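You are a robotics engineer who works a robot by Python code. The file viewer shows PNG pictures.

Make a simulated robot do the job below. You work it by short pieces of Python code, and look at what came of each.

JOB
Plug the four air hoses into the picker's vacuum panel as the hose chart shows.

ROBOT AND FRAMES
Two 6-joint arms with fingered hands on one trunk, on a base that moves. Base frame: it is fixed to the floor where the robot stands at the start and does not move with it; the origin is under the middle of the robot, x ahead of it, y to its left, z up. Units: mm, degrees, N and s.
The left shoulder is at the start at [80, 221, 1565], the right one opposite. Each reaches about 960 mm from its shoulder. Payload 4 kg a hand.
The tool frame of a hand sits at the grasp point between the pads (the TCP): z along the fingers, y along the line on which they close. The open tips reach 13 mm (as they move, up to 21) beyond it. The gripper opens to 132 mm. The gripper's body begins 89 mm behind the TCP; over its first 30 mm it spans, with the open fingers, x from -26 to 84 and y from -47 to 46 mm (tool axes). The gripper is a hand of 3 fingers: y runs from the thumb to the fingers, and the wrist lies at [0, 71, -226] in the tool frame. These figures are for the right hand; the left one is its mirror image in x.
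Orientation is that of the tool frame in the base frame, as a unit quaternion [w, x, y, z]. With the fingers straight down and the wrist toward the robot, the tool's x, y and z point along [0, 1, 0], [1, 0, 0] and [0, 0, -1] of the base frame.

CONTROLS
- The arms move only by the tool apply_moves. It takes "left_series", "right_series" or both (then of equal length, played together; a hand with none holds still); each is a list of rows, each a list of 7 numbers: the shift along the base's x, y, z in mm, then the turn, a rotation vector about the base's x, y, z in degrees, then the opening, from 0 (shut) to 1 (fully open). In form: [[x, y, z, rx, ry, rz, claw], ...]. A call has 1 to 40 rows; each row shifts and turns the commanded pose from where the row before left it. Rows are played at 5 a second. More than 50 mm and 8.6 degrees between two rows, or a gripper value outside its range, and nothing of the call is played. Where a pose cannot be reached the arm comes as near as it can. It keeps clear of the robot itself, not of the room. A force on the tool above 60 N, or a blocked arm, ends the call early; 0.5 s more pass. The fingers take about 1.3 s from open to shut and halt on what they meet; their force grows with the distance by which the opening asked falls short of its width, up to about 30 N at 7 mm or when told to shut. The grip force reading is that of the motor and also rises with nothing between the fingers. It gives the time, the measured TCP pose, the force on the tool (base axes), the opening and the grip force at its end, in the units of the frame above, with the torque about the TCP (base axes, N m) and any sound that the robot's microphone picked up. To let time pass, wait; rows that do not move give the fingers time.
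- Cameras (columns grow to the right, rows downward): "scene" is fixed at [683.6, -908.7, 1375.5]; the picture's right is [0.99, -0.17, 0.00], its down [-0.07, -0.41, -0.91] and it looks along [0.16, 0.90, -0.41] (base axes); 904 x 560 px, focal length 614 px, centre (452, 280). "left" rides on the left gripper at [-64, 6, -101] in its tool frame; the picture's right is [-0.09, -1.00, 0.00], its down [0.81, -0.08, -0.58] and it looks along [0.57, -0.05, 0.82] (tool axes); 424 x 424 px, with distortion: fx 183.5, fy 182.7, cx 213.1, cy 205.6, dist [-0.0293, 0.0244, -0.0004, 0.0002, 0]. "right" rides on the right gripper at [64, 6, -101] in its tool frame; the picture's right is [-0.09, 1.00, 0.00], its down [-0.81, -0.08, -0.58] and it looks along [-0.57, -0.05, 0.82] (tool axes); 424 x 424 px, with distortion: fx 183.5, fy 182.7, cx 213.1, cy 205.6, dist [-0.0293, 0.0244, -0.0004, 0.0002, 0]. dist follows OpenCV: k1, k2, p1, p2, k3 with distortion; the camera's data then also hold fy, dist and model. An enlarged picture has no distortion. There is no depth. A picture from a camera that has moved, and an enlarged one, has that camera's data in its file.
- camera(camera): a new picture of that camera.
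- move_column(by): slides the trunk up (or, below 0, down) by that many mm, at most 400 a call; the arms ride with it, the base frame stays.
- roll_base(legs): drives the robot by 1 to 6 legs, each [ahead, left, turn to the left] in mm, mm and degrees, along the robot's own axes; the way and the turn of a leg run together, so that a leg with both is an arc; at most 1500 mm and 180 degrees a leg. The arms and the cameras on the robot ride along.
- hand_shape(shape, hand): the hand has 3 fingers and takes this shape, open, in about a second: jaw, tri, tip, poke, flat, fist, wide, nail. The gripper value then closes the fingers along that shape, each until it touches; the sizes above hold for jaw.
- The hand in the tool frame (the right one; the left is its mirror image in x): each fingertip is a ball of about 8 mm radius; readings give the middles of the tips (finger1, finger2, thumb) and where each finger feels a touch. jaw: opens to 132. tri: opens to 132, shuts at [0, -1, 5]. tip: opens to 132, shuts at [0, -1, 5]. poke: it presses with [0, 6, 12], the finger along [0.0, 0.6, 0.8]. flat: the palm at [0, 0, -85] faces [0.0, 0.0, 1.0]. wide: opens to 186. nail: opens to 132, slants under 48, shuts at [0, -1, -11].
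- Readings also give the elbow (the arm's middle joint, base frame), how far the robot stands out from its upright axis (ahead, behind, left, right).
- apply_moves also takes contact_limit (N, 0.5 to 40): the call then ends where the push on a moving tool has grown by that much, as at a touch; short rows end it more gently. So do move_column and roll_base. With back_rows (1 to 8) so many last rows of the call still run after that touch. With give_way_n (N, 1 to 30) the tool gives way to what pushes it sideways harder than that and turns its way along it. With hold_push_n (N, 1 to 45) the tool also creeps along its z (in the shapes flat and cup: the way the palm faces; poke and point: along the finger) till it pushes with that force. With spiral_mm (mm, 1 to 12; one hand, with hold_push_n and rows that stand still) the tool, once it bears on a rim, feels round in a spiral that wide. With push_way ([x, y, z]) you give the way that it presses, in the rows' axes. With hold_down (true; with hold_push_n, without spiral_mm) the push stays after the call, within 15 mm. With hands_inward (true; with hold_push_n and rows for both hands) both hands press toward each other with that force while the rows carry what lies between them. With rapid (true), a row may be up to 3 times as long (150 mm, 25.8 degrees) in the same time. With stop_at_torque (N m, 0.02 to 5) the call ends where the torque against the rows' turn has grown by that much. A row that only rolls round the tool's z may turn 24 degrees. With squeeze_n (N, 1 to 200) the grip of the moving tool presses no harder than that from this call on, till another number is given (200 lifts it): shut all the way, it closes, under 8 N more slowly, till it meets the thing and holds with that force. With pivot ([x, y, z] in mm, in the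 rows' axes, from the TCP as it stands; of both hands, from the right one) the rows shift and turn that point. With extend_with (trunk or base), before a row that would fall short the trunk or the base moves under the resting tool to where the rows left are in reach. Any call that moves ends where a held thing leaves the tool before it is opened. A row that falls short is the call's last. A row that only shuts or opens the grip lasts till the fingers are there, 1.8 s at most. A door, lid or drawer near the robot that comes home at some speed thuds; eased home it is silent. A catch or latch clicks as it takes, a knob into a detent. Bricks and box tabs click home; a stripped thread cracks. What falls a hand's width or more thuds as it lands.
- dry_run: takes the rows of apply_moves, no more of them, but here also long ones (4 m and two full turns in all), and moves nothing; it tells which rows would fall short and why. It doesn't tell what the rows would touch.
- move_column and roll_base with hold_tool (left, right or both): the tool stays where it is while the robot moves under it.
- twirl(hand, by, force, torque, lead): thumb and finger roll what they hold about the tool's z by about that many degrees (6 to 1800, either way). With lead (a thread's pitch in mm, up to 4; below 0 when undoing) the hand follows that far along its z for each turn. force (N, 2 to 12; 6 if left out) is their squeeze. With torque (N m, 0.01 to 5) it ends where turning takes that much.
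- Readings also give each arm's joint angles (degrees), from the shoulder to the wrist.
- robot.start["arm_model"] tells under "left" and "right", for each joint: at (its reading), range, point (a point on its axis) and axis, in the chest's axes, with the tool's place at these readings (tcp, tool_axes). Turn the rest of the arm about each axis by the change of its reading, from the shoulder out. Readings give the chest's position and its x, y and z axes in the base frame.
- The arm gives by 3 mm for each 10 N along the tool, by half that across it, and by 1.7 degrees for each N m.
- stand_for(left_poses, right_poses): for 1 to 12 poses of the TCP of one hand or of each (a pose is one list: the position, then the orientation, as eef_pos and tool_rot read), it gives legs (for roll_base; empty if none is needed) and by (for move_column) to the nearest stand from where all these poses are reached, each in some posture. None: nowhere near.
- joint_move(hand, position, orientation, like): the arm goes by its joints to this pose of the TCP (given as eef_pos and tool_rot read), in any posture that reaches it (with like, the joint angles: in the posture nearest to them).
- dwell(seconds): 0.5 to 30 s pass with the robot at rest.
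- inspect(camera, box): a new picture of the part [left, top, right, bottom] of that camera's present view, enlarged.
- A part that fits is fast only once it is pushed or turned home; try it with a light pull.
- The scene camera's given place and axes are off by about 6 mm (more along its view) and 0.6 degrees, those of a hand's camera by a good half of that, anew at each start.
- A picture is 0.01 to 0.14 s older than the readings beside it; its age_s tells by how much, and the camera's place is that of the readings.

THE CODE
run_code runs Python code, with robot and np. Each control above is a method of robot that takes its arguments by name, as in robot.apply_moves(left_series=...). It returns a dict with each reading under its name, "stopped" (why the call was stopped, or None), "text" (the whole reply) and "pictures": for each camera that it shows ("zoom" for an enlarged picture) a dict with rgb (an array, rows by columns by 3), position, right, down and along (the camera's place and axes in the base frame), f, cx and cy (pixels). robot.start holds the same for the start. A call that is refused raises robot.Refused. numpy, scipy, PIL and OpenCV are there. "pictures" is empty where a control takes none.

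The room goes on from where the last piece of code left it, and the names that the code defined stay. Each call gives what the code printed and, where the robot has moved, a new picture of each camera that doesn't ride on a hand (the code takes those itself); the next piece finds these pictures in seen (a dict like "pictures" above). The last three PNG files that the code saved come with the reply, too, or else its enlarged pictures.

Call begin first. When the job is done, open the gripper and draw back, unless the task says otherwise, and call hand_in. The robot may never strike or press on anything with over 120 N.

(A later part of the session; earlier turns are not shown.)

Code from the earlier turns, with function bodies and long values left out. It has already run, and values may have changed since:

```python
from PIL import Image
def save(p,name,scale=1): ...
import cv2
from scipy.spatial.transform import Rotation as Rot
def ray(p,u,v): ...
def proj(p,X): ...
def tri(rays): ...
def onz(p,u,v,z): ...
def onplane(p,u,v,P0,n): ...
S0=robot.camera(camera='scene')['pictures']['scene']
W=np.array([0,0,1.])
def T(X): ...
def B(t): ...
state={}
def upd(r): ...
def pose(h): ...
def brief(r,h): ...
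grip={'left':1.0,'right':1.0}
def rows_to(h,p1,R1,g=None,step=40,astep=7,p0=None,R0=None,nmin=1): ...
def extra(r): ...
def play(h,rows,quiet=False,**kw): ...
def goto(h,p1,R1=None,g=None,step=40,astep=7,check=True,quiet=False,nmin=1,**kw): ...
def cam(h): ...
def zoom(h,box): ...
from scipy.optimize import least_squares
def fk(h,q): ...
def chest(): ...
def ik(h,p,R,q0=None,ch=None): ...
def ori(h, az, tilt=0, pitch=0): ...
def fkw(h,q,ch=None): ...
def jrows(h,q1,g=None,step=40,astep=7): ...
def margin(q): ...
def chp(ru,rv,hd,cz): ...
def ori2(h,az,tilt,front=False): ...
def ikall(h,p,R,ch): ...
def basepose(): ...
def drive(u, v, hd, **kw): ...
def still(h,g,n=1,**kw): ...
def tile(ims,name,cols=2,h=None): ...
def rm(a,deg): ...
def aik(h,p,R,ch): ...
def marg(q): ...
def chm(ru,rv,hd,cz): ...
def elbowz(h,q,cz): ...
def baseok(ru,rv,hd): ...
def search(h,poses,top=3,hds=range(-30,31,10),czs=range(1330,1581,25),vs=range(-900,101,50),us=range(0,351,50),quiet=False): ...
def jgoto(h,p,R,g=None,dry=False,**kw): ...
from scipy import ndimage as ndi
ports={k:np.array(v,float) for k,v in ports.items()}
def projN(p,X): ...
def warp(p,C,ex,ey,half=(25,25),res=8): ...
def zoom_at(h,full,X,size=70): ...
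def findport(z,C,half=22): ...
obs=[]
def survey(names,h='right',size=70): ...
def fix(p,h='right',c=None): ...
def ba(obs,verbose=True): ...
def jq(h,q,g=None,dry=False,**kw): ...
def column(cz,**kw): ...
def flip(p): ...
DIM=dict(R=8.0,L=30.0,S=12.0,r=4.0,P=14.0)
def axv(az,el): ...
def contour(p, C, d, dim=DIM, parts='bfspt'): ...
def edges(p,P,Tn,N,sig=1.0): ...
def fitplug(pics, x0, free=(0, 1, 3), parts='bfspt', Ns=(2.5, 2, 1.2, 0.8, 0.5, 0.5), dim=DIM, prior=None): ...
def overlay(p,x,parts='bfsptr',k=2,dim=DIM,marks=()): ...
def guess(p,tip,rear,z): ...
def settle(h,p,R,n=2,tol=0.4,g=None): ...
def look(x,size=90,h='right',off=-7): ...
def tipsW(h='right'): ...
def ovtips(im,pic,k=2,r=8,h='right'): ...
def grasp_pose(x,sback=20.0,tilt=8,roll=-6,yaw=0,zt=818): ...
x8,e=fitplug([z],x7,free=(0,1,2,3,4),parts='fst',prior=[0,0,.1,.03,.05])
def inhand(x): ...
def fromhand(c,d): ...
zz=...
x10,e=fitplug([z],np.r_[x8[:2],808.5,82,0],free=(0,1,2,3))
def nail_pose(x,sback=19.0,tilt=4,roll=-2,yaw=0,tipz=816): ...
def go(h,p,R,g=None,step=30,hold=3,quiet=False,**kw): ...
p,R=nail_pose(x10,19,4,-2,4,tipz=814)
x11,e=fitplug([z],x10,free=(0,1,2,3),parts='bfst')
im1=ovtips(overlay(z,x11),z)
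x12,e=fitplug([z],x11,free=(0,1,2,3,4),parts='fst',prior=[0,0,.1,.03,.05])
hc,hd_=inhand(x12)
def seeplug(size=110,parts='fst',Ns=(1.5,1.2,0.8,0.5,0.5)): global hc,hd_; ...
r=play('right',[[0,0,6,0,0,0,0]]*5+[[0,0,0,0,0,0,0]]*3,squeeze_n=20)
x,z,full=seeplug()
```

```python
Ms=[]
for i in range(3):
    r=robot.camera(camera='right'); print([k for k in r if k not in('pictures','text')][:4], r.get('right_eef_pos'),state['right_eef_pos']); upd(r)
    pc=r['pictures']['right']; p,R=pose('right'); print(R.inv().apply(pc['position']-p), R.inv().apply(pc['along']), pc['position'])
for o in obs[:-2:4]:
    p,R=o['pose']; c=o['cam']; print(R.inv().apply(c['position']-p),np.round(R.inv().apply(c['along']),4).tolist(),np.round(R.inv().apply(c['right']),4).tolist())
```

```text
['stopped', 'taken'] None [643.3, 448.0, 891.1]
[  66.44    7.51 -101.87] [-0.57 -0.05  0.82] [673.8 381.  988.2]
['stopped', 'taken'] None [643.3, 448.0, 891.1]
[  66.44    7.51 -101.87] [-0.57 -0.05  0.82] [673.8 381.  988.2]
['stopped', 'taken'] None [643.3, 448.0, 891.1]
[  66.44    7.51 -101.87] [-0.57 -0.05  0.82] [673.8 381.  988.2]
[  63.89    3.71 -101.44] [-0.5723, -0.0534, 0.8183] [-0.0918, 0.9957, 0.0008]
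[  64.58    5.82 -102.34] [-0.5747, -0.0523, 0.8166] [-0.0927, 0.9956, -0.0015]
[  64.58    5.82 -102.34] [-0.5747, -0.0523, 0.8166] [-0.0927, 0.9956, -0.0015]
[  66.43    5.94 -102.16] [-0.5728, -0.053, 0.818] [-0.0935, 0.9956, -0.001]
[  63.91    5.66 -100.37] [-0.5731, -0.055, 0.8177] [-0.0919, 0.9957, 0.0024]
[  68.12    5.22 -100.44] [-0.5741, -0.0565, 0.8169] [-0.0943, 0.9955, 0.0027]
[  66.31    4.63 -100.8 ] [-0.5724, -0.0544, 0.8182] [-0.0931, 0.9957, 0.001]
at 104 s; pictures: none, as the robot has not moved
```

```python
for i in range(4):
    r=upd(robot.dwell(seconds=0.7)); pc=cam('right'); p,R=pose('right')
    print(p,pc['position'],R.inv().apply(pc['position']-p),np.round(R.inv().apply(pc['along']),4).tolist(),np.round(R.inv().apply(pc['right']),4).tolist(),r['right_contact_force'])
```

```text
[643.3 447.8 891.2] [673.9 381.2 988.1] [  66.16    7.3  -101.64] [-0.5726, -0.0533, 0.8181] [-0.0919, 0.9958, 0.0006] [1.0, -0.2, -0.2]
[643.3 447.8 891.2] [673.9 381.2 988.1] [  66.16    7.3  -101.64] [-0.5725, -0.0532, 0.8181] [-0.0919, 0.9958, 0.0005] [0.3, -0.4, -0.6]
[643.3 447.8 891.2] [673.9 381.2 988.1] [  66.16    7.3  -101.64] [-0.5726, -0.0533, 0.8181] [-0.0919, 0.9958, 0.0005] [-0.8, 0.0, -0.3]
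[643.3 447.8 891.2] [673.9 381.2 988.1] [  66.16    7.3  -101.64] [-0.5725, -0.0532, 0.8181] [-0.0919, 0.9958, 0.0005] [-0.5, 0.0, 0.3]
at 108 s; pictures: scene
```

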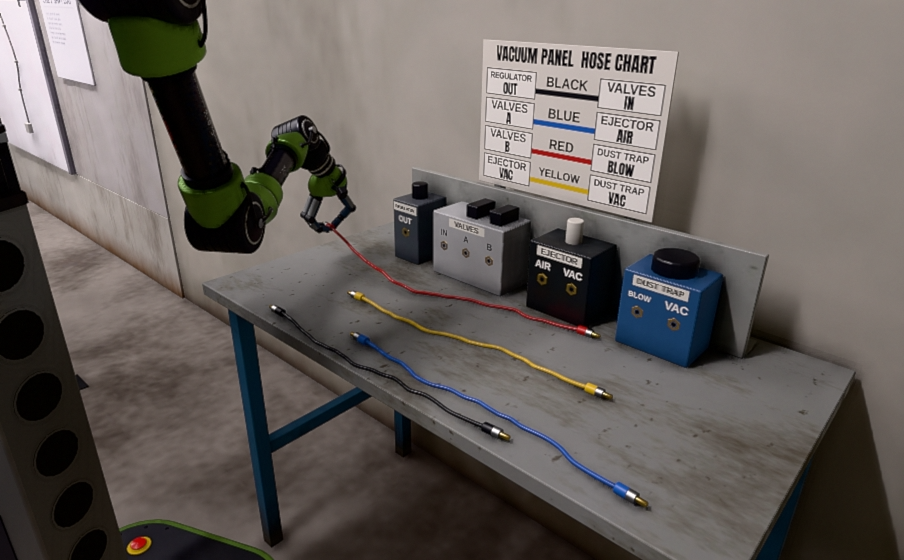

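```python
mp=np.array([64.4,5.8,-101.2]); ma=np.array([-0.5730,-0.0538,0.8178]); ma/=np.linalg.norm(ma); mr=np.array([-0.0928,0.9957,0.0005]); mr-=ma*(ma@mr); mr/=np.linalg.norm(mr); md=np.cross(ma,mr)
def rel(pic):
    p,R=pose('right'); q=dict(pic); q['position']=p+R.apply(mp); q['right']=R.apply(mr); q['down']=R.apply(md); q['along']=R.apply(ma); return fix(q)
def look(x,size=90,h='right',off=-7):
    full=rel(cam(h)); z=zoom_at(h,full,B(x[:3])+off*axv(x[3],x[4]),size); return rel(z),full
DIM['P']=15.0
def contour(p,C,d,dim=DIM,parts='bfspt'):
    o=p['position']; w=o-C; ax_=w@d; w=w-d*ax_; D=np.linalg.norm(w); e1=w/D; e2=np.cross(d,e1)
    P=[];Tn=[];tag=[]
    def side(r,ss,t,sgs=(1,-1)):
        ph=np.arccos(r/D)
        for sg in sgs:
            for s in ss: P.append(C+d*s+r*(np.cos(ph)*e1+sg*np.sin(ph)*e2));Tn.append(d);tag.append(t)
    def arc(r,s,t,lim=65,n=13):
        for a in np.radians(np.linspace(-lim,lim,n)):
            P.append(C+d*s+r*(np.cos(a)*e1+np.sin(a)*e2));Tn.append(-np.sin(a)*e1+np.cos(a)*e2);tag.append(t)
    if 'b' in parts: side(dim['R'],np.linspace(-dim['L']+3,-1.5,14),'b')
    if 'h' in parts:  # the stretches of the sides that the fingers leave free
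        side(dim['R'],np.linspace(-5,-1,4),'h',(1,)); side(dim['R'],np.linspace(-28,-24,3),'h',(1,)); side(dim['R'],np.linspace(-22,-16,5),'h',(-1,))
    if 'f' in parts: arc(dim['R']-0.2,-0.1,'f')
    if 's' in parts: arc(dim['R'],-dim['S'],'s',55)
    if 'p' in parts: side(dim['r'],np.linspace(min(11,max(3,8*(-ax_)/D+1)),dim['P']-2,6),'p')
    if 't' in parts: arc(dim['r'],dim['P']-1.2,'t',50,7)
    if 'r' in parts: arc(dim['R']-0.45,-dim['L']+0.45,'r')
    return np.array(P),np.array(Tn),tag
def overlay(p,x,parts='bfsptr',k=2,dim=DIM,marks=()):
    im=cv2.resize(np.asarray(p['rgb']).astype(np.uint8),None,fx=k,fy=k,interpolation=cv2.INTER_CUBIC)
    if x is not None:
        P,_,_=contour(p,B(x[:3]),axv(x[3],x[4]),dim,parts)
        for q in projN(p,P): cv2.circle(im,(int(round((q[0]+.5)*k-.5)),int(round((q[1]+.5)*k-.5))),2,(0,255,0),-1)
    for X in marks:
        q=projN(p,X); cv2.drawMarker(im,(int(round((q[0]+.5)*k-.5)),int(round((q[1]+.5)*k-.5))),(255,0,255),cv2.MARKER_CROSS,14,1)
    return im
def seeplug(size=90,parts='hfspt',Ns=(1.5,1.2,0.8,0.5,0.4,0.4)):
    global hc,hd_
    x0=fromhand(hc,hd_); z,full=look(x0,size,off=-9)
    x,e=fitplug([z],x0,free=(0,1,2,3,4),parts=parts,Ns=Ns,prior=[0.02,0.02,.02,.01,.02]); hc,hd_=inhand(x)
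    print('plug',x,'err %.2f'%e,'in hand',hc,np.round(hd_,3).tolist()); return x,z,full
hc=np.array([-17.5,-0.5,-11.]);hd_=np.array([-1,-0.02,0.03]);hd_/=np.linalg.norm(hd_)
x,z,full=seeplug();x,z,full=seeplug()
tile([overlay(z,x,'hfsptr')],'a.png',cols=1)
```

```text
plug [784.7  -53.98 901.44  79.03   0.92] err 0.07 in hand [-17.61  -1.09  -9.06] [-0.998, -0.017, 0.052]
plug [784.76 -53.62 901.12  79.06   1.09] err 0.07 in hand [-17.95  -1.09  -8.72] [-0.999, -0.017, 0.05]
at 108 s; pictures: a.png
```

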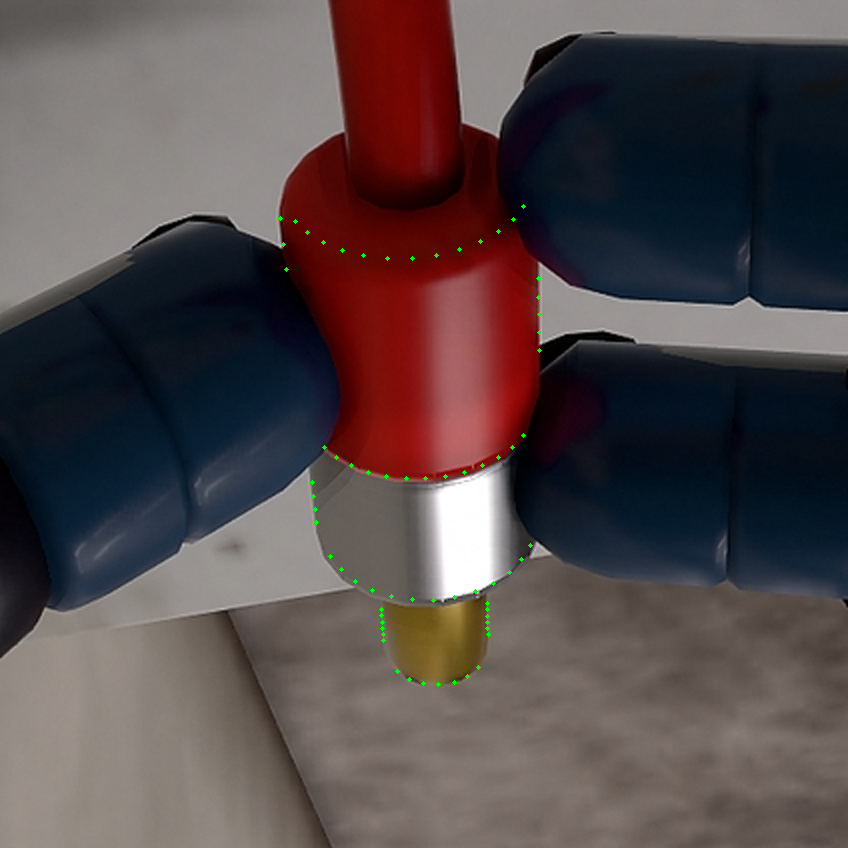

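```python
go('right',B([780,-200,920]),ori('right',40,3),step=25,hold=0)
go('right',B([800,-330,920]),ori('right',10,3),step=25,hold=0)
go('right',B([830,-431,880]),ori('right',0,3),step=25)
x,z,full=seeplug()
tile([overlay(z,x,'hfsptr'),overlay(full,None,marks=[B(ports['B'])]) ],'a.png')
```

```text
right T [ 779.21 -200.21  921.1 ] F [0.06 0.08 0.3 ] tq [ 0.01 -0.01 -0.02] w 11.8 ff 20.2 stop None J [-2.3, 10.4, 0.0, 103.1, -37.7, -95.7, -115.7]
right T [ 800.17 -331.89  919.5 ] F [-0.28 -0.02 -1.5 ] tq [ 0.01  0.04 -0.03] w 11.8 ff 20.0 stop None J [13.4, 13.4, 0.0, 99.0, -41.0, -103.0, -104.1]
right T [ 831.99 -428.69  879.7 ] F [-0.15  0.13 -0.5 ] tq [-0.02 -0.02  0.02] w 11.8 ff 20.0 stop None J [25.0, 18.3, 0.0, 85.4, -39.8, -95.5, -99.9]
plug [ 849.76 -429.95  888.86   -1.46   -1.11] err 0.05 in hand [-18.21  -1.31  -8.25] [-0.997, -0.028, 0.07]
at 113 s; pictures: scene, a.png
```

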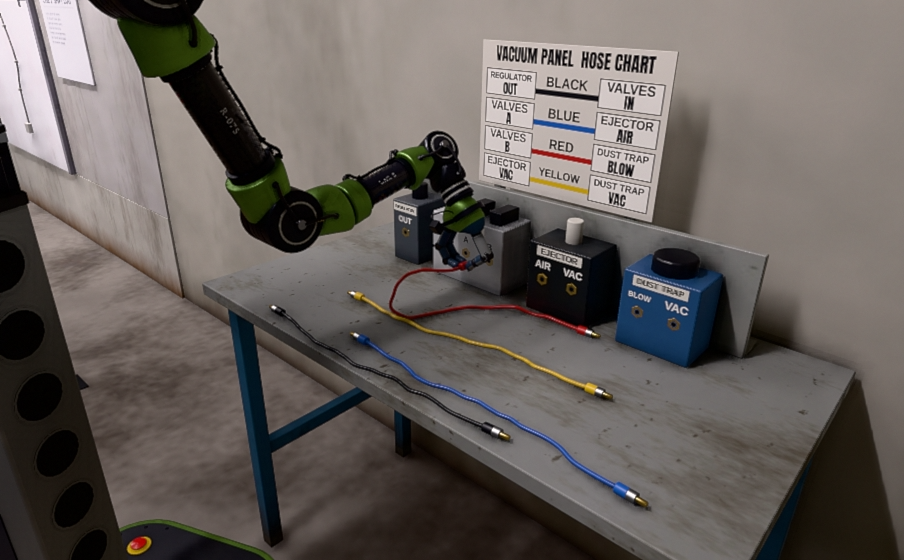

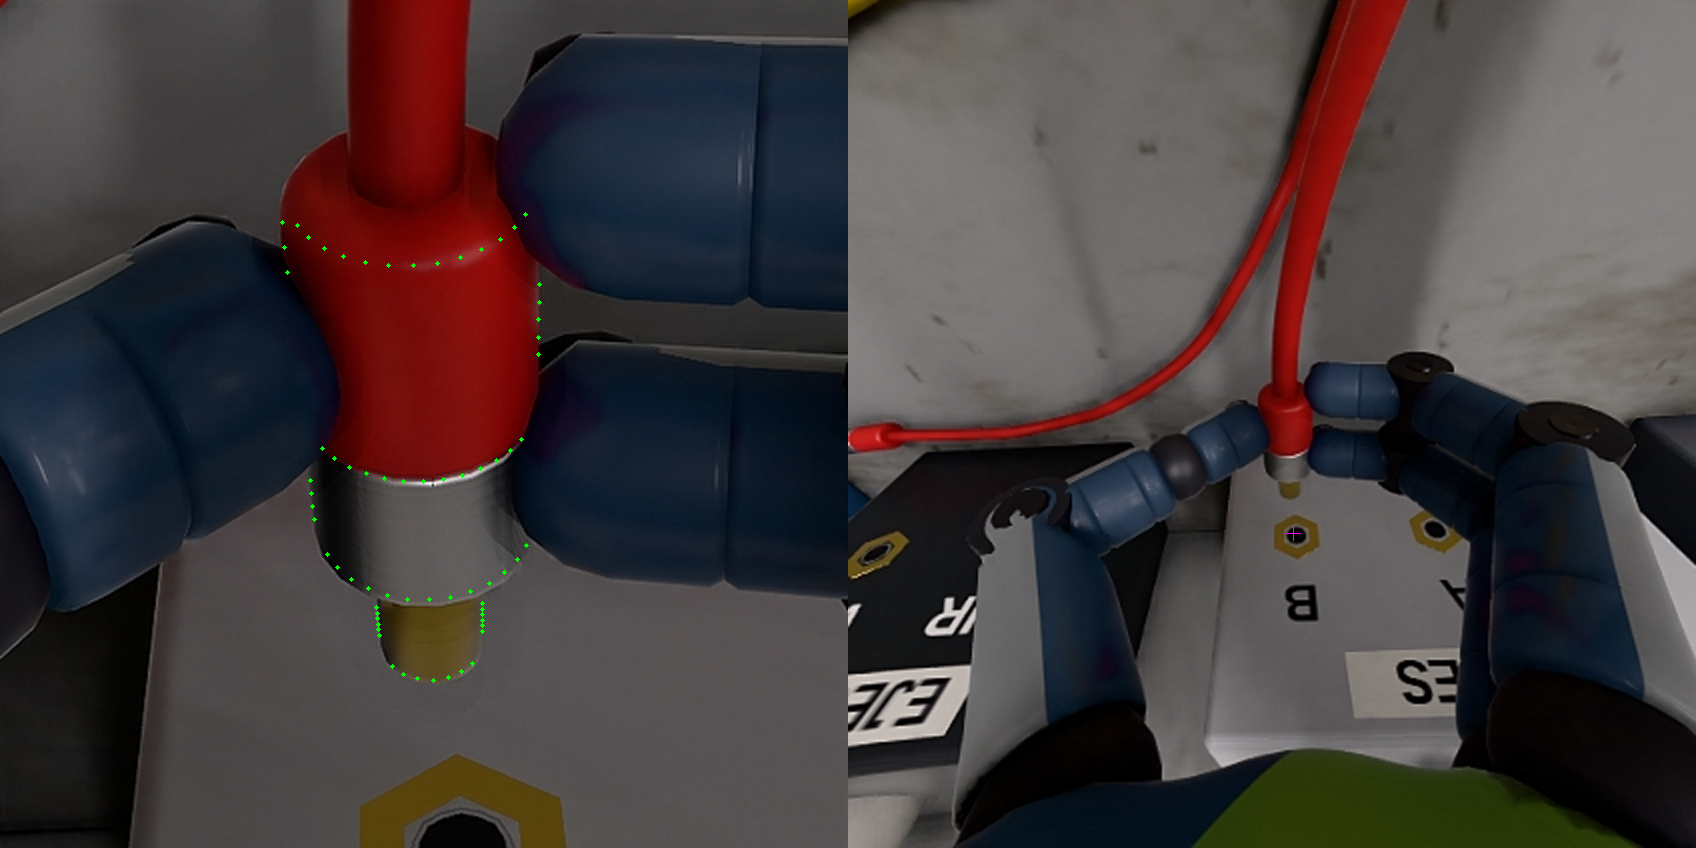

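```python
PAZ=-1.0
def hexpts(C,Rh=12.0,az=None):
    az=PAZ if az is None else az
    e=axv(az+90,0); P=[];Tn=[]
    vs=[C+Rh*(np.sin(a)*e+np.cos(a)*W) for a in np.radians(np.arange(0,361,60))]
    for a,b in zip(vs,vs[1:]):
        for t in np.linspace(.15,.85,7): P.append(a+(b-a)*t);Tn.append((b-a)/np.linalg.norm(b-a))
    return np.array(P),np.array(Tn)
def fithex(p,t0,Ns=(1.5,1,0.6,0.4,0.4),Rh=12.0):
    x=np.array(t0,float)
    for N in Ns:
        P,Tn=hexpts(B(x),Rh); sc=p['f']/((B(x)-p['position'])@p['along']); e,n,w=edges(p,P,Tn,max(2,N*sc),max(.8,N*sc/8))
        s=least_squares(lambda y:np.r_[((projN(p,hexpts(B(y),Rh)[0])-e)*n).sum(1)*w/sc,(y-t0)*0.01],x,loss='cauchy',f_scale=max(.1,N/5)); x=s.x
    return x,float(np.median(np.abs(s.fun)))
def ovhex(im,p,t,k=2):
    for q in projN(p,hexpts(B(t))[0]): cv2.circle(im,(int(round((q[0]+.5)*k-.5)),int(round((q[1]+.5)*k-.5))),2,(0,255,255),-1)
    return im
def seeport(k,t0=None,size=70,coarse=True):
    t0=ports[k] if t0 is None else t0
    full=rel(cam('right')); z=rel(zoom_at('right',full,B(t0),size))
    if coarse: t0=T(findport(z,B(t0),half=14)[0])
    t,e=fithex(z,t0); print('port',k,t,'err %.2f'%e); return t,z
tp,zp=seeport('B'); tA,zA=seeport('A')
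tile([ovhex(overlay(zp,None),zp,tp),ovhex(overlay(zA,None),zA,tA)],'a.png')
print(ports['B'],ports['A'])
```

```text
port B [ 912.28 -429.34  876.07] err 0.04
port A [ 915.87 -363.91  875.08] err 0.04
[ 907.84 -430.74  877.15] [ 909.02 -366.64  877.53]
at 113 s; pictures: a.png
```

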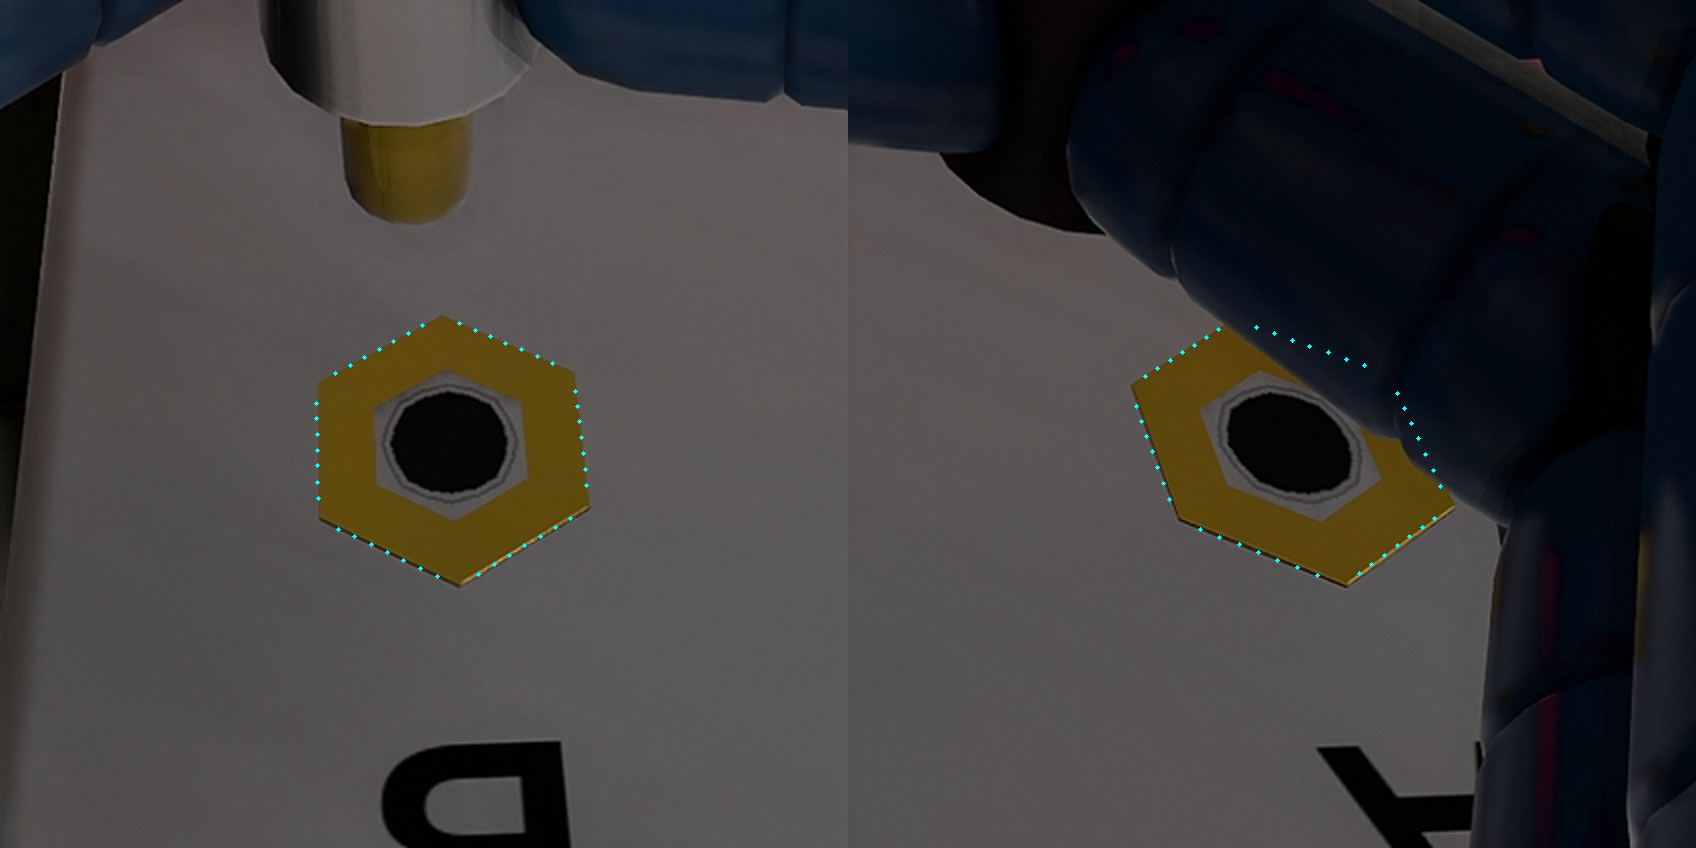

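```python
def relmove(dt,rv=(0,0,0),step=10,hold=3,g=None,quiet=False,**kw):
    # dt: shift in table axes; rv: turn in table axes
    d=B(dt); w=B(rv); g=grip['right'] if g is None else g
    n=int(max(1,np.ceil(np.linalg.norm(d)/step),np.ceil(np.linalg.norm(w)/4)))
    return play('right',[[*map(float,d/n),*map(float,w/n),g]]*n+[[0,0,0,0,0,0,g]]*hold,quiet=quiet,**kw)
def tipof(x): return T(B(x[:3])+DIM['P']*axv(x[3],x[4]))
def gap(x,t):
    e=B(t)-B(tipof(x)); return np.array([e@axv(PAZ,0),e@axv(PAZ+90,0),e[2]])
g0=gap(x,tp); print(g0)
mv1=g0-[18,0,0]; relmove(mv1)
x,z,full=seeplug(); tp2,zp=seeport('B',tp); print('gap',gap(x,tp2))
zs=zoom_at('scene',S0,B(tp2+[-20,0,0]),70); Image.fromarray(zs['rgb']).save('b.png')
tile([ovhex(overlay(zp,x,'fspt'),zp,tp2)],'a.png',cols=1)
```

```text
[ 47.5    1.82 -12.5 ]
right T [ 862.75 -428.13  869.4 ] F [ 0.95  0.51 -0.5 ] tq [0.04 0.02 0.01] w 11.8 ff 20.1 stop None J [24.6, 23.0, 0.0, 76.6, -39.7, -92.6, -97.0]
plug [ 881.37 -429.45  878.13   -1.44   -0.02] err 0.07 in hand [-19.04  -1.38  -7.77] [-0.998, -0.027, 0.051]
port B [ 912.53 -430.56  876.6 ] err 0.01
gap [16.17 -0.45 -1.53]
at 115 s; pictures: scene, b.png, a.png
```

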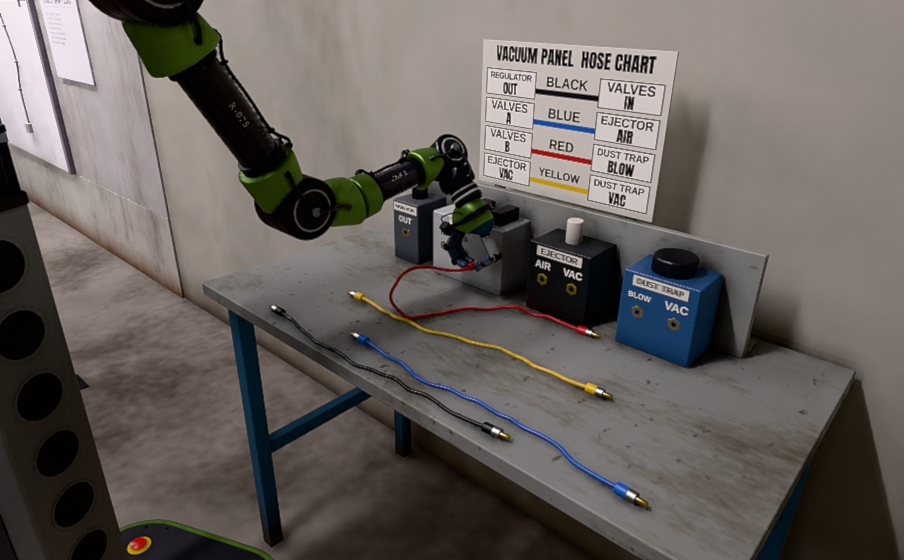

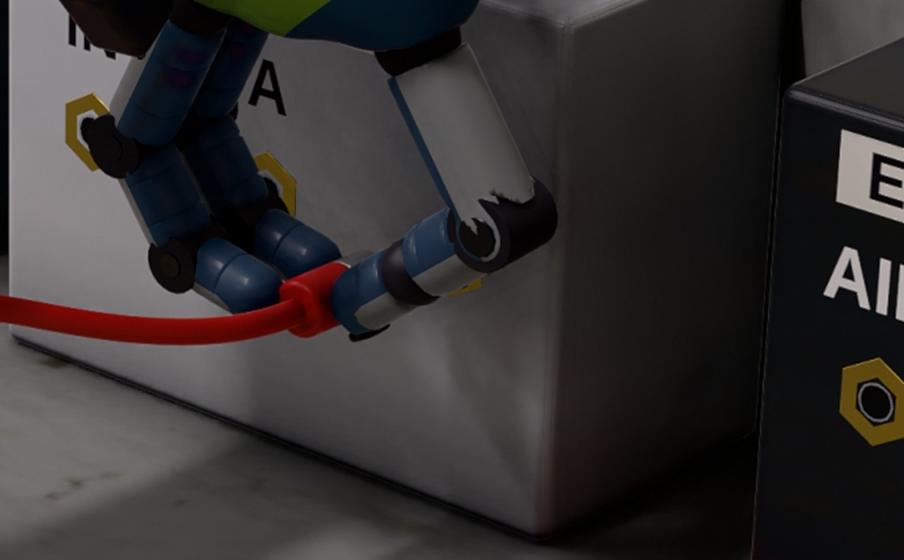

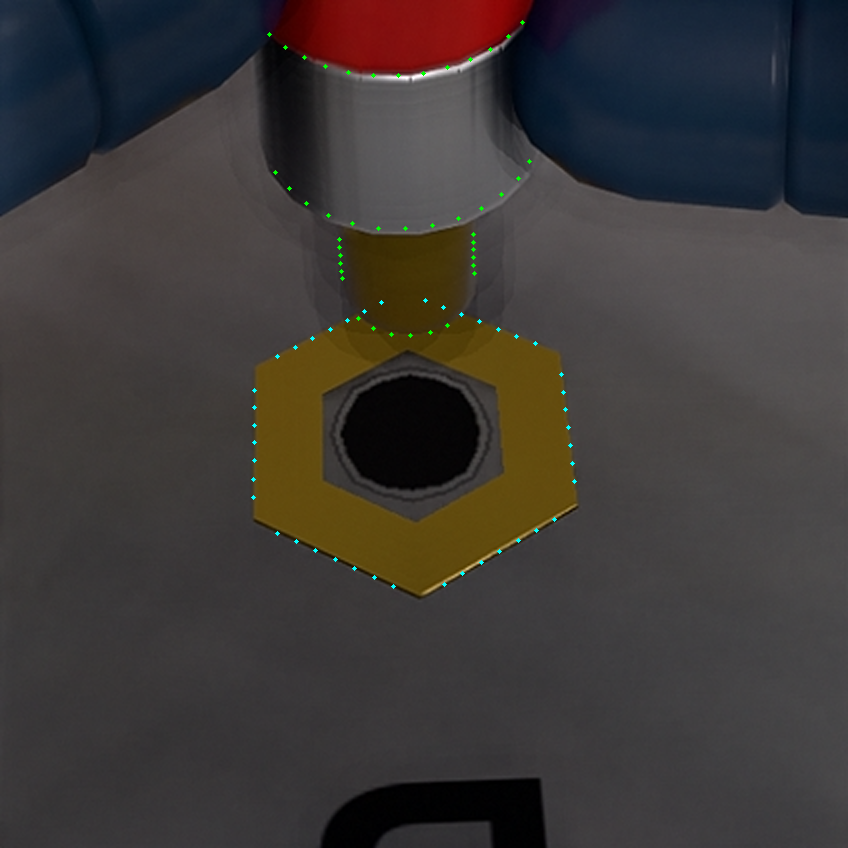

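```python
def touch(r): print('  tips',r['right_fingertips'],'touch',r.get('right_touch'))
relmove([9,-0.5,-1.0])
tp3,zp=seeport('B',tp2,coarse=False); x=fromhand(hc,hd_); print('gap',gap(x,tp3))
im1=ovhex(overlay(zp,x,'fspt'),zp,tp3)
r=relmove([16,-0.3,0],step=1,hold=0,contact_limit=3); touch(r)
r=upd(robot.dwell(seconds=0.6)); brief(r,'right')
tp4,zp=seeport('B',tp3,coarse=False); x=fromhand(hc,hd_); print('gap',gap(x,tp4))
tile([im1,ovhex(overlay(zp,x,'fspt'),zp,tp4)],'a.png')
```

```text
right T [ 869.73 -427.59  868.6 ] F [-0.21  0.83 -0.9 ] tq [-0.02  0.03 -0.02] w 11.8 ff 19.7 stop None J [24.4, 24.4, 0.0, 74.2, -39.7, -92.0, -96.3]
port B [ 911.17 -431.16  877.09] err 0.04
gap [ 7.85 -1.73 -0.23]
right T [ 884.64 -429.26  866.5 ] F [-2.47 -0.15 -0.7 ] tq [-0.01  0.02  0.01] w 11.6 ff 19.9 stop None J [24.6, 26.9, 0.0, 70.1, -39.7, -90.6, -95.3]
  tips [[11.8, 13.1, -11.8], [-11.4, 13.9, -12.4], [-0.4, -12.9, -12.8]] touch [[10.8, 8.1, -10.8], [-11.4, 6.5, -10.8], [-0.7, -8.9, -11.7]]
right T [ 885.05 -429.09  866.6 ] F [-2.91 -0.04 -0.9 ] tq [ 0.03 -0.05 -0.01] w 11.6 ff 20.0 stop None J [24.5, 26.9, 0.0, 70.1, -39.7, -90.6, -95.3]
port B [ 912.37 -430.59  876.27] err 0.02
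gap [-6.3   0.09  0.94]
at 120 s; pictures: scene, a.png
```

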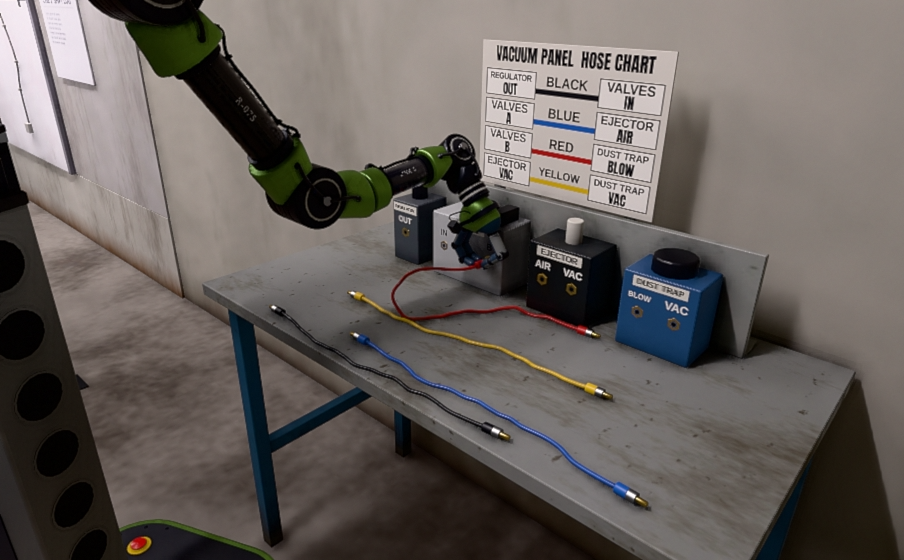

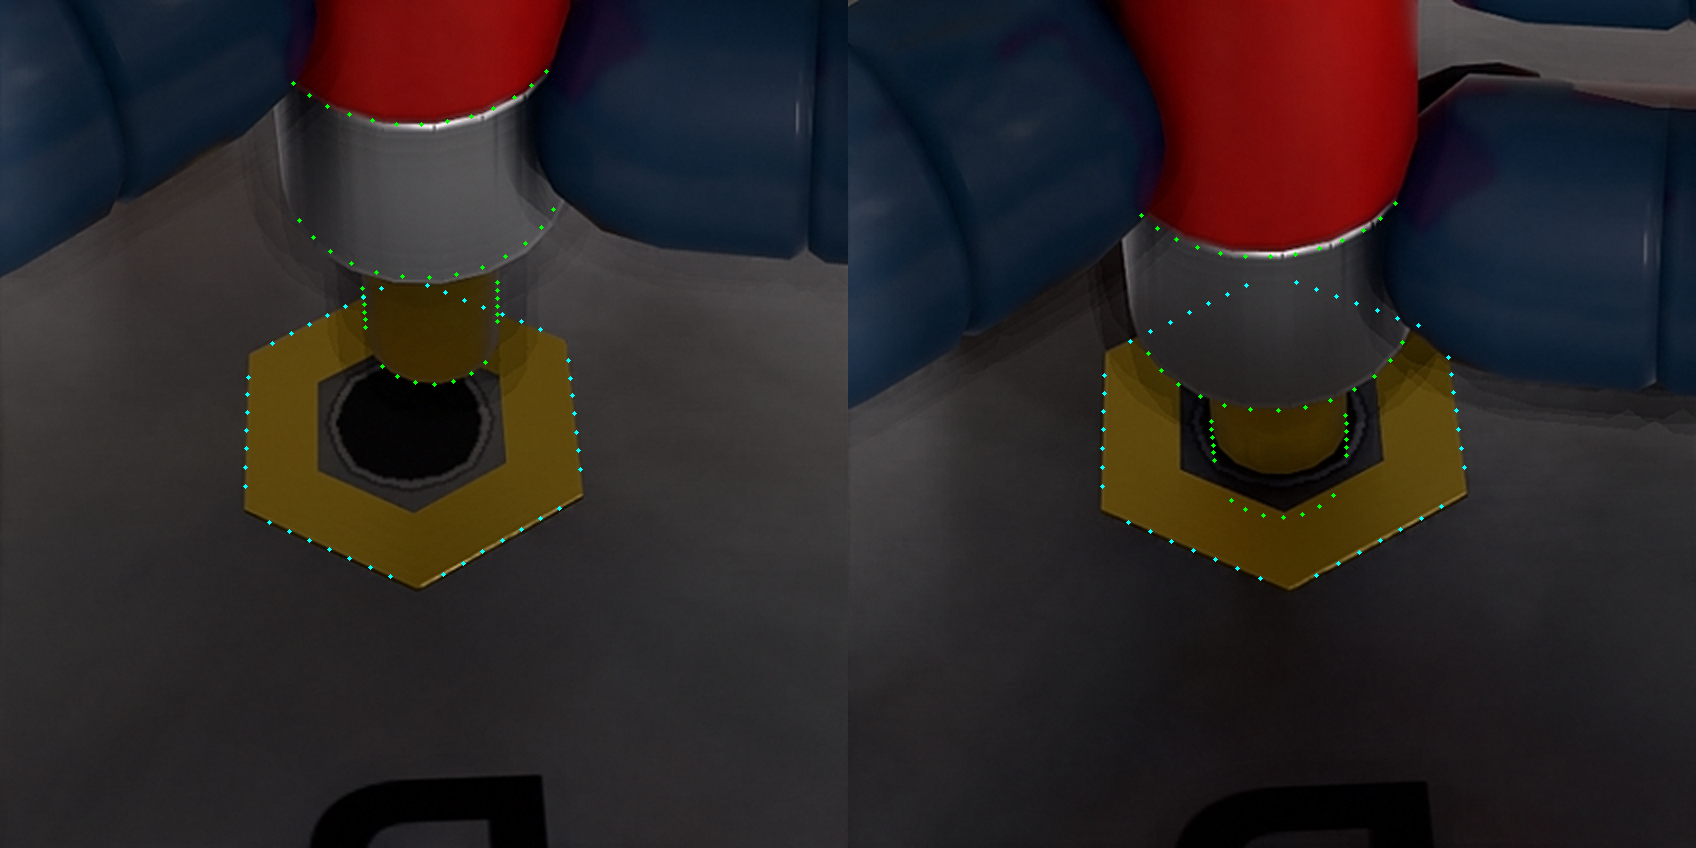

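```python
def seeboth(k,t,size=100,parts='hfs'):
    global hc,hd_
    x0=fromhand(hc,hd_); z,full=look(x0,size,off=-2)
    x,e=fitplug([z],x0,free=(0,1,2,3,4),parts=parts,Ns=(1.5,1.2,.8,.5,.4),prior=[0.05,0.02,.05,.03,.1]); hc,hd_=inhand(x)
    t,e2=fithex(z,t); g=gap(x,t)
    print('  plug az/el',x[3:],'in hand',hc,'gap',g,'face gap %.1f'%(g[0]+DIM['P']),'err %.2f %.2f'%(e,e2)); return x,t,z,full
for i in range(4):
    r=relmove([2,0,0],step=0.7,hold=3,contact_limit=10); touch(r)
    x,tp4,z,full=seeboth('B',tp4)
    if r['stopped'] or T(r['right_contact_force'])[0]<-14: break
tile([ovhex(overlay(z,x,'hfs'),z,tp4),overlay(full,None)],'a.png')
```

```text
right T [ 885.88 -428.87  865.6 ] F [-6.15 -0.32 -0.7 ] tq [ 0.   -0.03 -0.03] w 11.6 ff 20.5 stop None J [24.5, 27.3, 0.0, 69.4, -39.7, -90.5, -95.0]
  tips [[11.8, 13.1, -11.8], [-11.4, 11.7, -11.4], [-0.4, -13.6, -12.6]] touch [[11.1, 7.2, -11.5], [-11.0, 7.6, -10.7], [0.0, -7.9, -12.5]]
  plug az/el [-1.88  1.31] in hand [-17.62  -1.56  -9.14] gap [-6.27  0.03 -0.46] face gap 8.7 err 0.04 0.03
right T [ 888.1  -427.47  866.3 ] F [-3.51 -0.45 -0.3 ] tq [ 0.03 -0.03 -0.03] w 11.6 ff 19.8 stop None J [24.5, 27.6, 0.0, 68.8, -39.7, -90.2, -94.8]
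  tips [[11.8, 13.1, -11.8], [-11.4, 11.7, -11.4], [-0.4, -13.6, -12.6]] touch [[11.1, 8.1, -11.3], [-11.2, 7.1, -11.6], [0.9, -7.2, -11.0]]
  plug az/el [-1.96  1.75] in hand [-17.64  -1.57  -9.45] gap [-8.78  0.08 -0.28] face gap 6.2 err 0.04 0.03
right T [ 888.1  -429.81  865.6 ] F [-4.25 -0.09 -0.3 ] tq [ 0.05 -0.   -0.04] w 11.6 ff 20.0 stop None J [24.5, 27.8, 0.0, 68.5, -39.7, -90.3, -94.8]
  tips [[11.8, 13.1, -11.8], [-11.4, 11.7, -11.4], [-0.4, -13.6, -12.6]] touch [[11.0, 8.6, -10.6], [-10.0, 6.6, -11.1], [-0.1, -7.7, -11.7]]
  plug az/el [-1.92  1.26] in hand [-17.73  -1.57  -9.01] gap [-8.47  2.28 -0.02] face gap 6.5 err 0.04 0.02
right T [ 890.18 -430.13  866.3 ] F [-6.39  0.01 -0.6 ] tq [-0.03 -0.1   0.01] w 11.6 ff 19.5 stop None J [24.5, 28.0, 0.0, 68.1, -39.7, -90.0, -94.7]
  tips [[11.8, 13.1, -11.8], [-11.4, 11.7, -11.4], [-0.4, -13.6, -12.6]] touch [[11.7, 8.6, -11.2], [-11.1, 6.8, -10.6], [-0.1, -8.1, -11.3]]
  plug az/el [-1.51  1.71] in hand [-17.67  -1.45  -9.14] gap [-6.37  2.02 -4.38] face gap 8.6 err 0.02 0.01
at 126 s; pictures: scene, a.png
```

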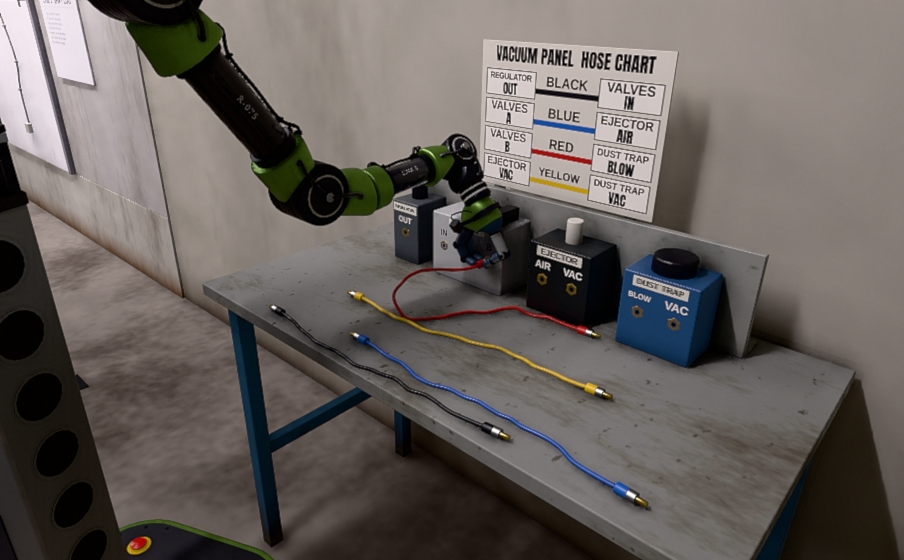

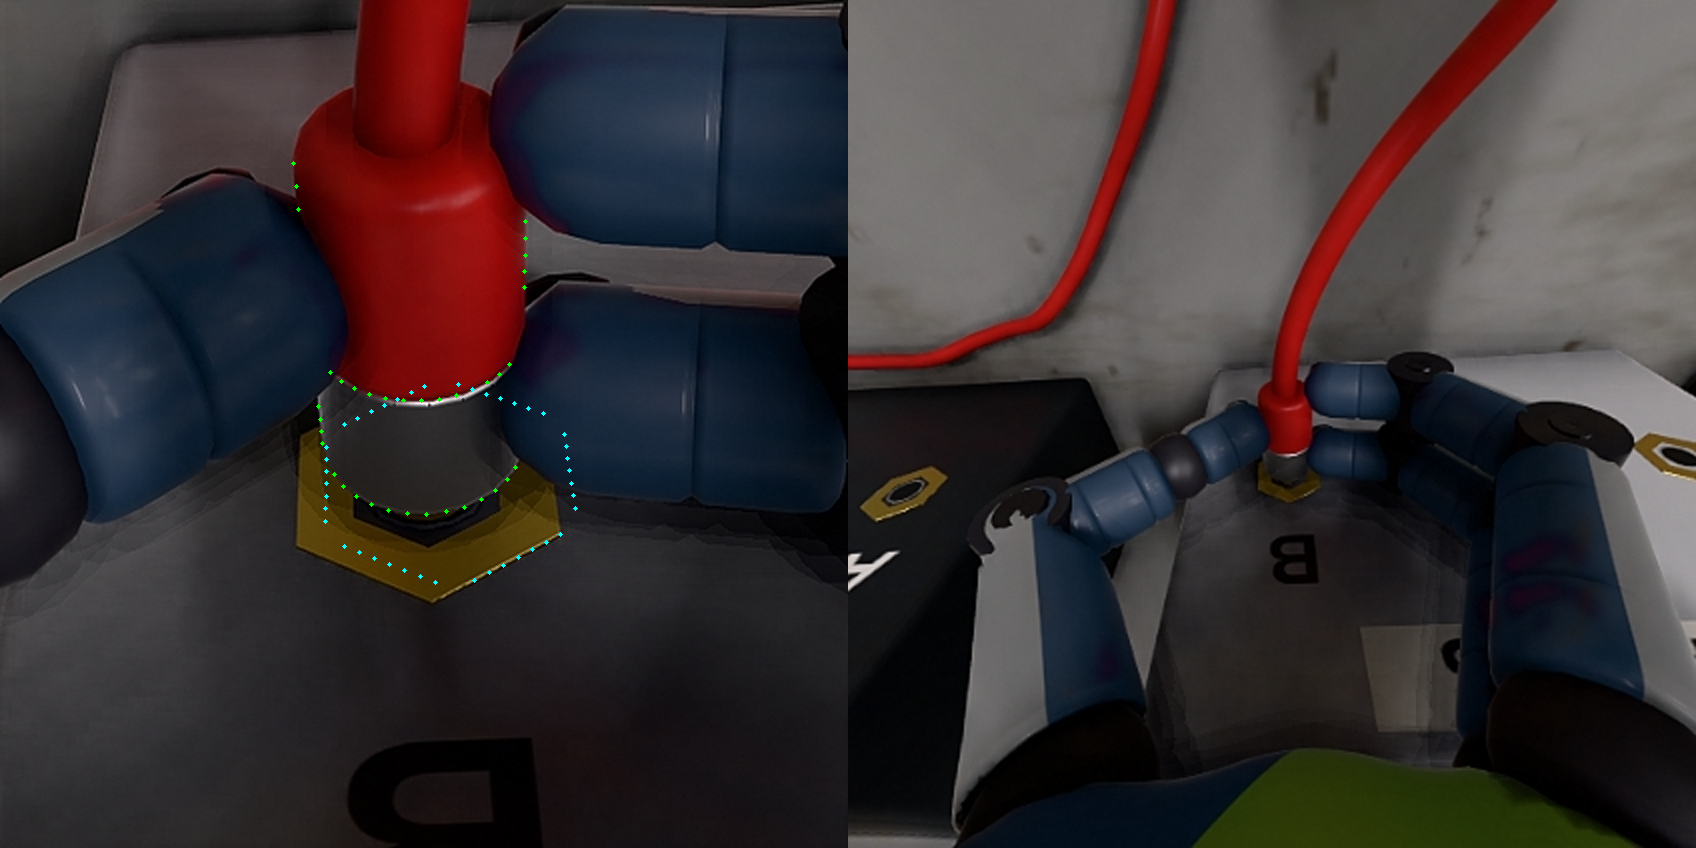

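```python
def seeboth(k,t=None,size=100,parts='hfs',fg=None):
    # port fit started on the plug's axis
    global hc,hd_
    x0=fromhand(hc,hd_); z,full=look(x0,size,off=-2)
    x,e=fitplug([z],x0,free=(0,1,2,3,4),parts=parts,Ns=(1.5,1.2,.8,.5,.4),prior=[0.05,0.02,.05,.03,.1]); hc,hd_=inhand(x)
    # 1-D search along the axis for the upper edges of the nut
    best=[]
    gray=cv2.GaussianBlur(np.asarray(z['rgb']).astype(np.float32),(0,0),1); yel=np.clip((gray[...,0]+gray[...,1])/2-gray[...,2],0,None)/(gray.sum(2)+20)
    e_=axv(PAZ+90,0)
    for s in np.arange(-2,16,0.1):
        C=B(x[:3])+s*axv(PAZ,0); vals=[]
        for Rh in (11.4,12.6):
            P=hexpts(C,Rh)[0]; P=np.r_[P[:7],P[-7:]]; q=projN(z,P); vals.append(ndi.map_coordinates(yel,[q[:,1],q[:,0]],order=1).mean())
        best.append((vals[0]-vals[1],s))
    b=np.array(best); m=b[:,0]>0.9*b[:,0].max(); s=b[m,1].mean(); t=T(B(x[:3])+s*axv(PAZ,0))
    print('  plug az/el',x[3:],'in hand',hc,'face gap %.1f'%s,'err %.2f'%e); return x,t,z,full
x,tp4,z,full=seeboth('B')
for i in range(4):
    r=relmove([2,0,0],step=0.7,hold=3,contact_limit=10); touch(r)
    x,tp4,z,full=seeboth('B')
    if r['stopped'] or T(r['right_contact_force'])[0]<-14: break
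tile([ovhex(overlay(z,x,'hfs'),z,tp4),overlay(full,None)],'a.png')
```

```text
plug az/el [-1.51  1.9 ] in hand [-17.67  -1.46  -9.16] face gap 4.9 err 0.04
right T [ 890.54 -429.39  866.5 ] F [-9.11 -1.36  0.7 ] tq [ 0.03 -0.12  0.  ] w 11.6 ff 20.4 stop None J [24.5, 28.3, 0.0, 67.5, -39.7, -89.8, -94.5]
  tips [[12.1, 13.2, -10.7], [-11.4, 11.7, -11.4], [-0.4, -13.6, -12.6]] touch [[11.2, 8.0, -10.8], [-11.0, 6.9, -11.4], [0.0, -8.1, -12.0]]
  plug az/el [-1.6   2.22] in hand [-17.31  -1.46  -9.54] face gap 4.4 err 0.04
right T [ 891.55 -429.58  865.7 ] F [-12.82   0.44   0.8 ] tq [-0.   -0.16 -0.06] w 11.6 ff 19.9 stop None J [24.5, 28.6, 0.0, 66.9, -39.7, -89.7, -94.4]
  tips [[12.1, 13.2, -10.7], [-11.4, 11.7, -11.4], [-0.4, -13.6, -12.6]] touch [[11.8, 8.4, -11.7], [-10.8, 6.8, -10.4], [0.8, -7.8, -11.6]]
  plug az/el [-1.53  2.36] in hand [-17.11  -1.44  -9.59] face gap 3.6 err 0.03
right T [ 895.37 -430.17  866.7 ] F [-10.51  -0.71  -1.1 ] tq [ 0.   -0.09 -0.03] w 11.6 ff 20.6 stop None J [24.5, 29.1, 0.0, 66.3, -39.7, -89.5, -94.3]
  ! heard: snap
  tips [[11.8, 12.5, -11.8], [-11.4, 11.7, -11.4], [-0.4, -13.6, -12.6]] touch [[10.7, 7.8, -11.5], [-10.3, 7.4, -11.0], [0.0, -7.5, -12.2]]
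  plug az/el [-1.37  1.88] in hand [-17.27  -1.41  -9.3 ] face gap -0.5 err 0.03
right T [ 895.94 -430.26  866.3 ] F [-12.79   0.94   0.7 ] tq [-0.01 -0.24  0.04] w 11.6 ff 19.7 stop None J [24.5, 29.4, 0.0, 65.7, -39.7, -89.3, -94.1]
  tips [[12.3, 13.6, -11.4], [-11.4, 11.7, -11.4], [-0.4, -13.6, -12.6]] touch [[12.8, 9.1, -11.3], [-11.4, 7.0, -10.5], [-0.6, -8.8, -12.0]]
  plug az/el [-1.5   1.22] in hand [-17.1   -1.45  -9.13] face gap -0.3 err 0.04
at 131 s; pictures: scene, a.png
```

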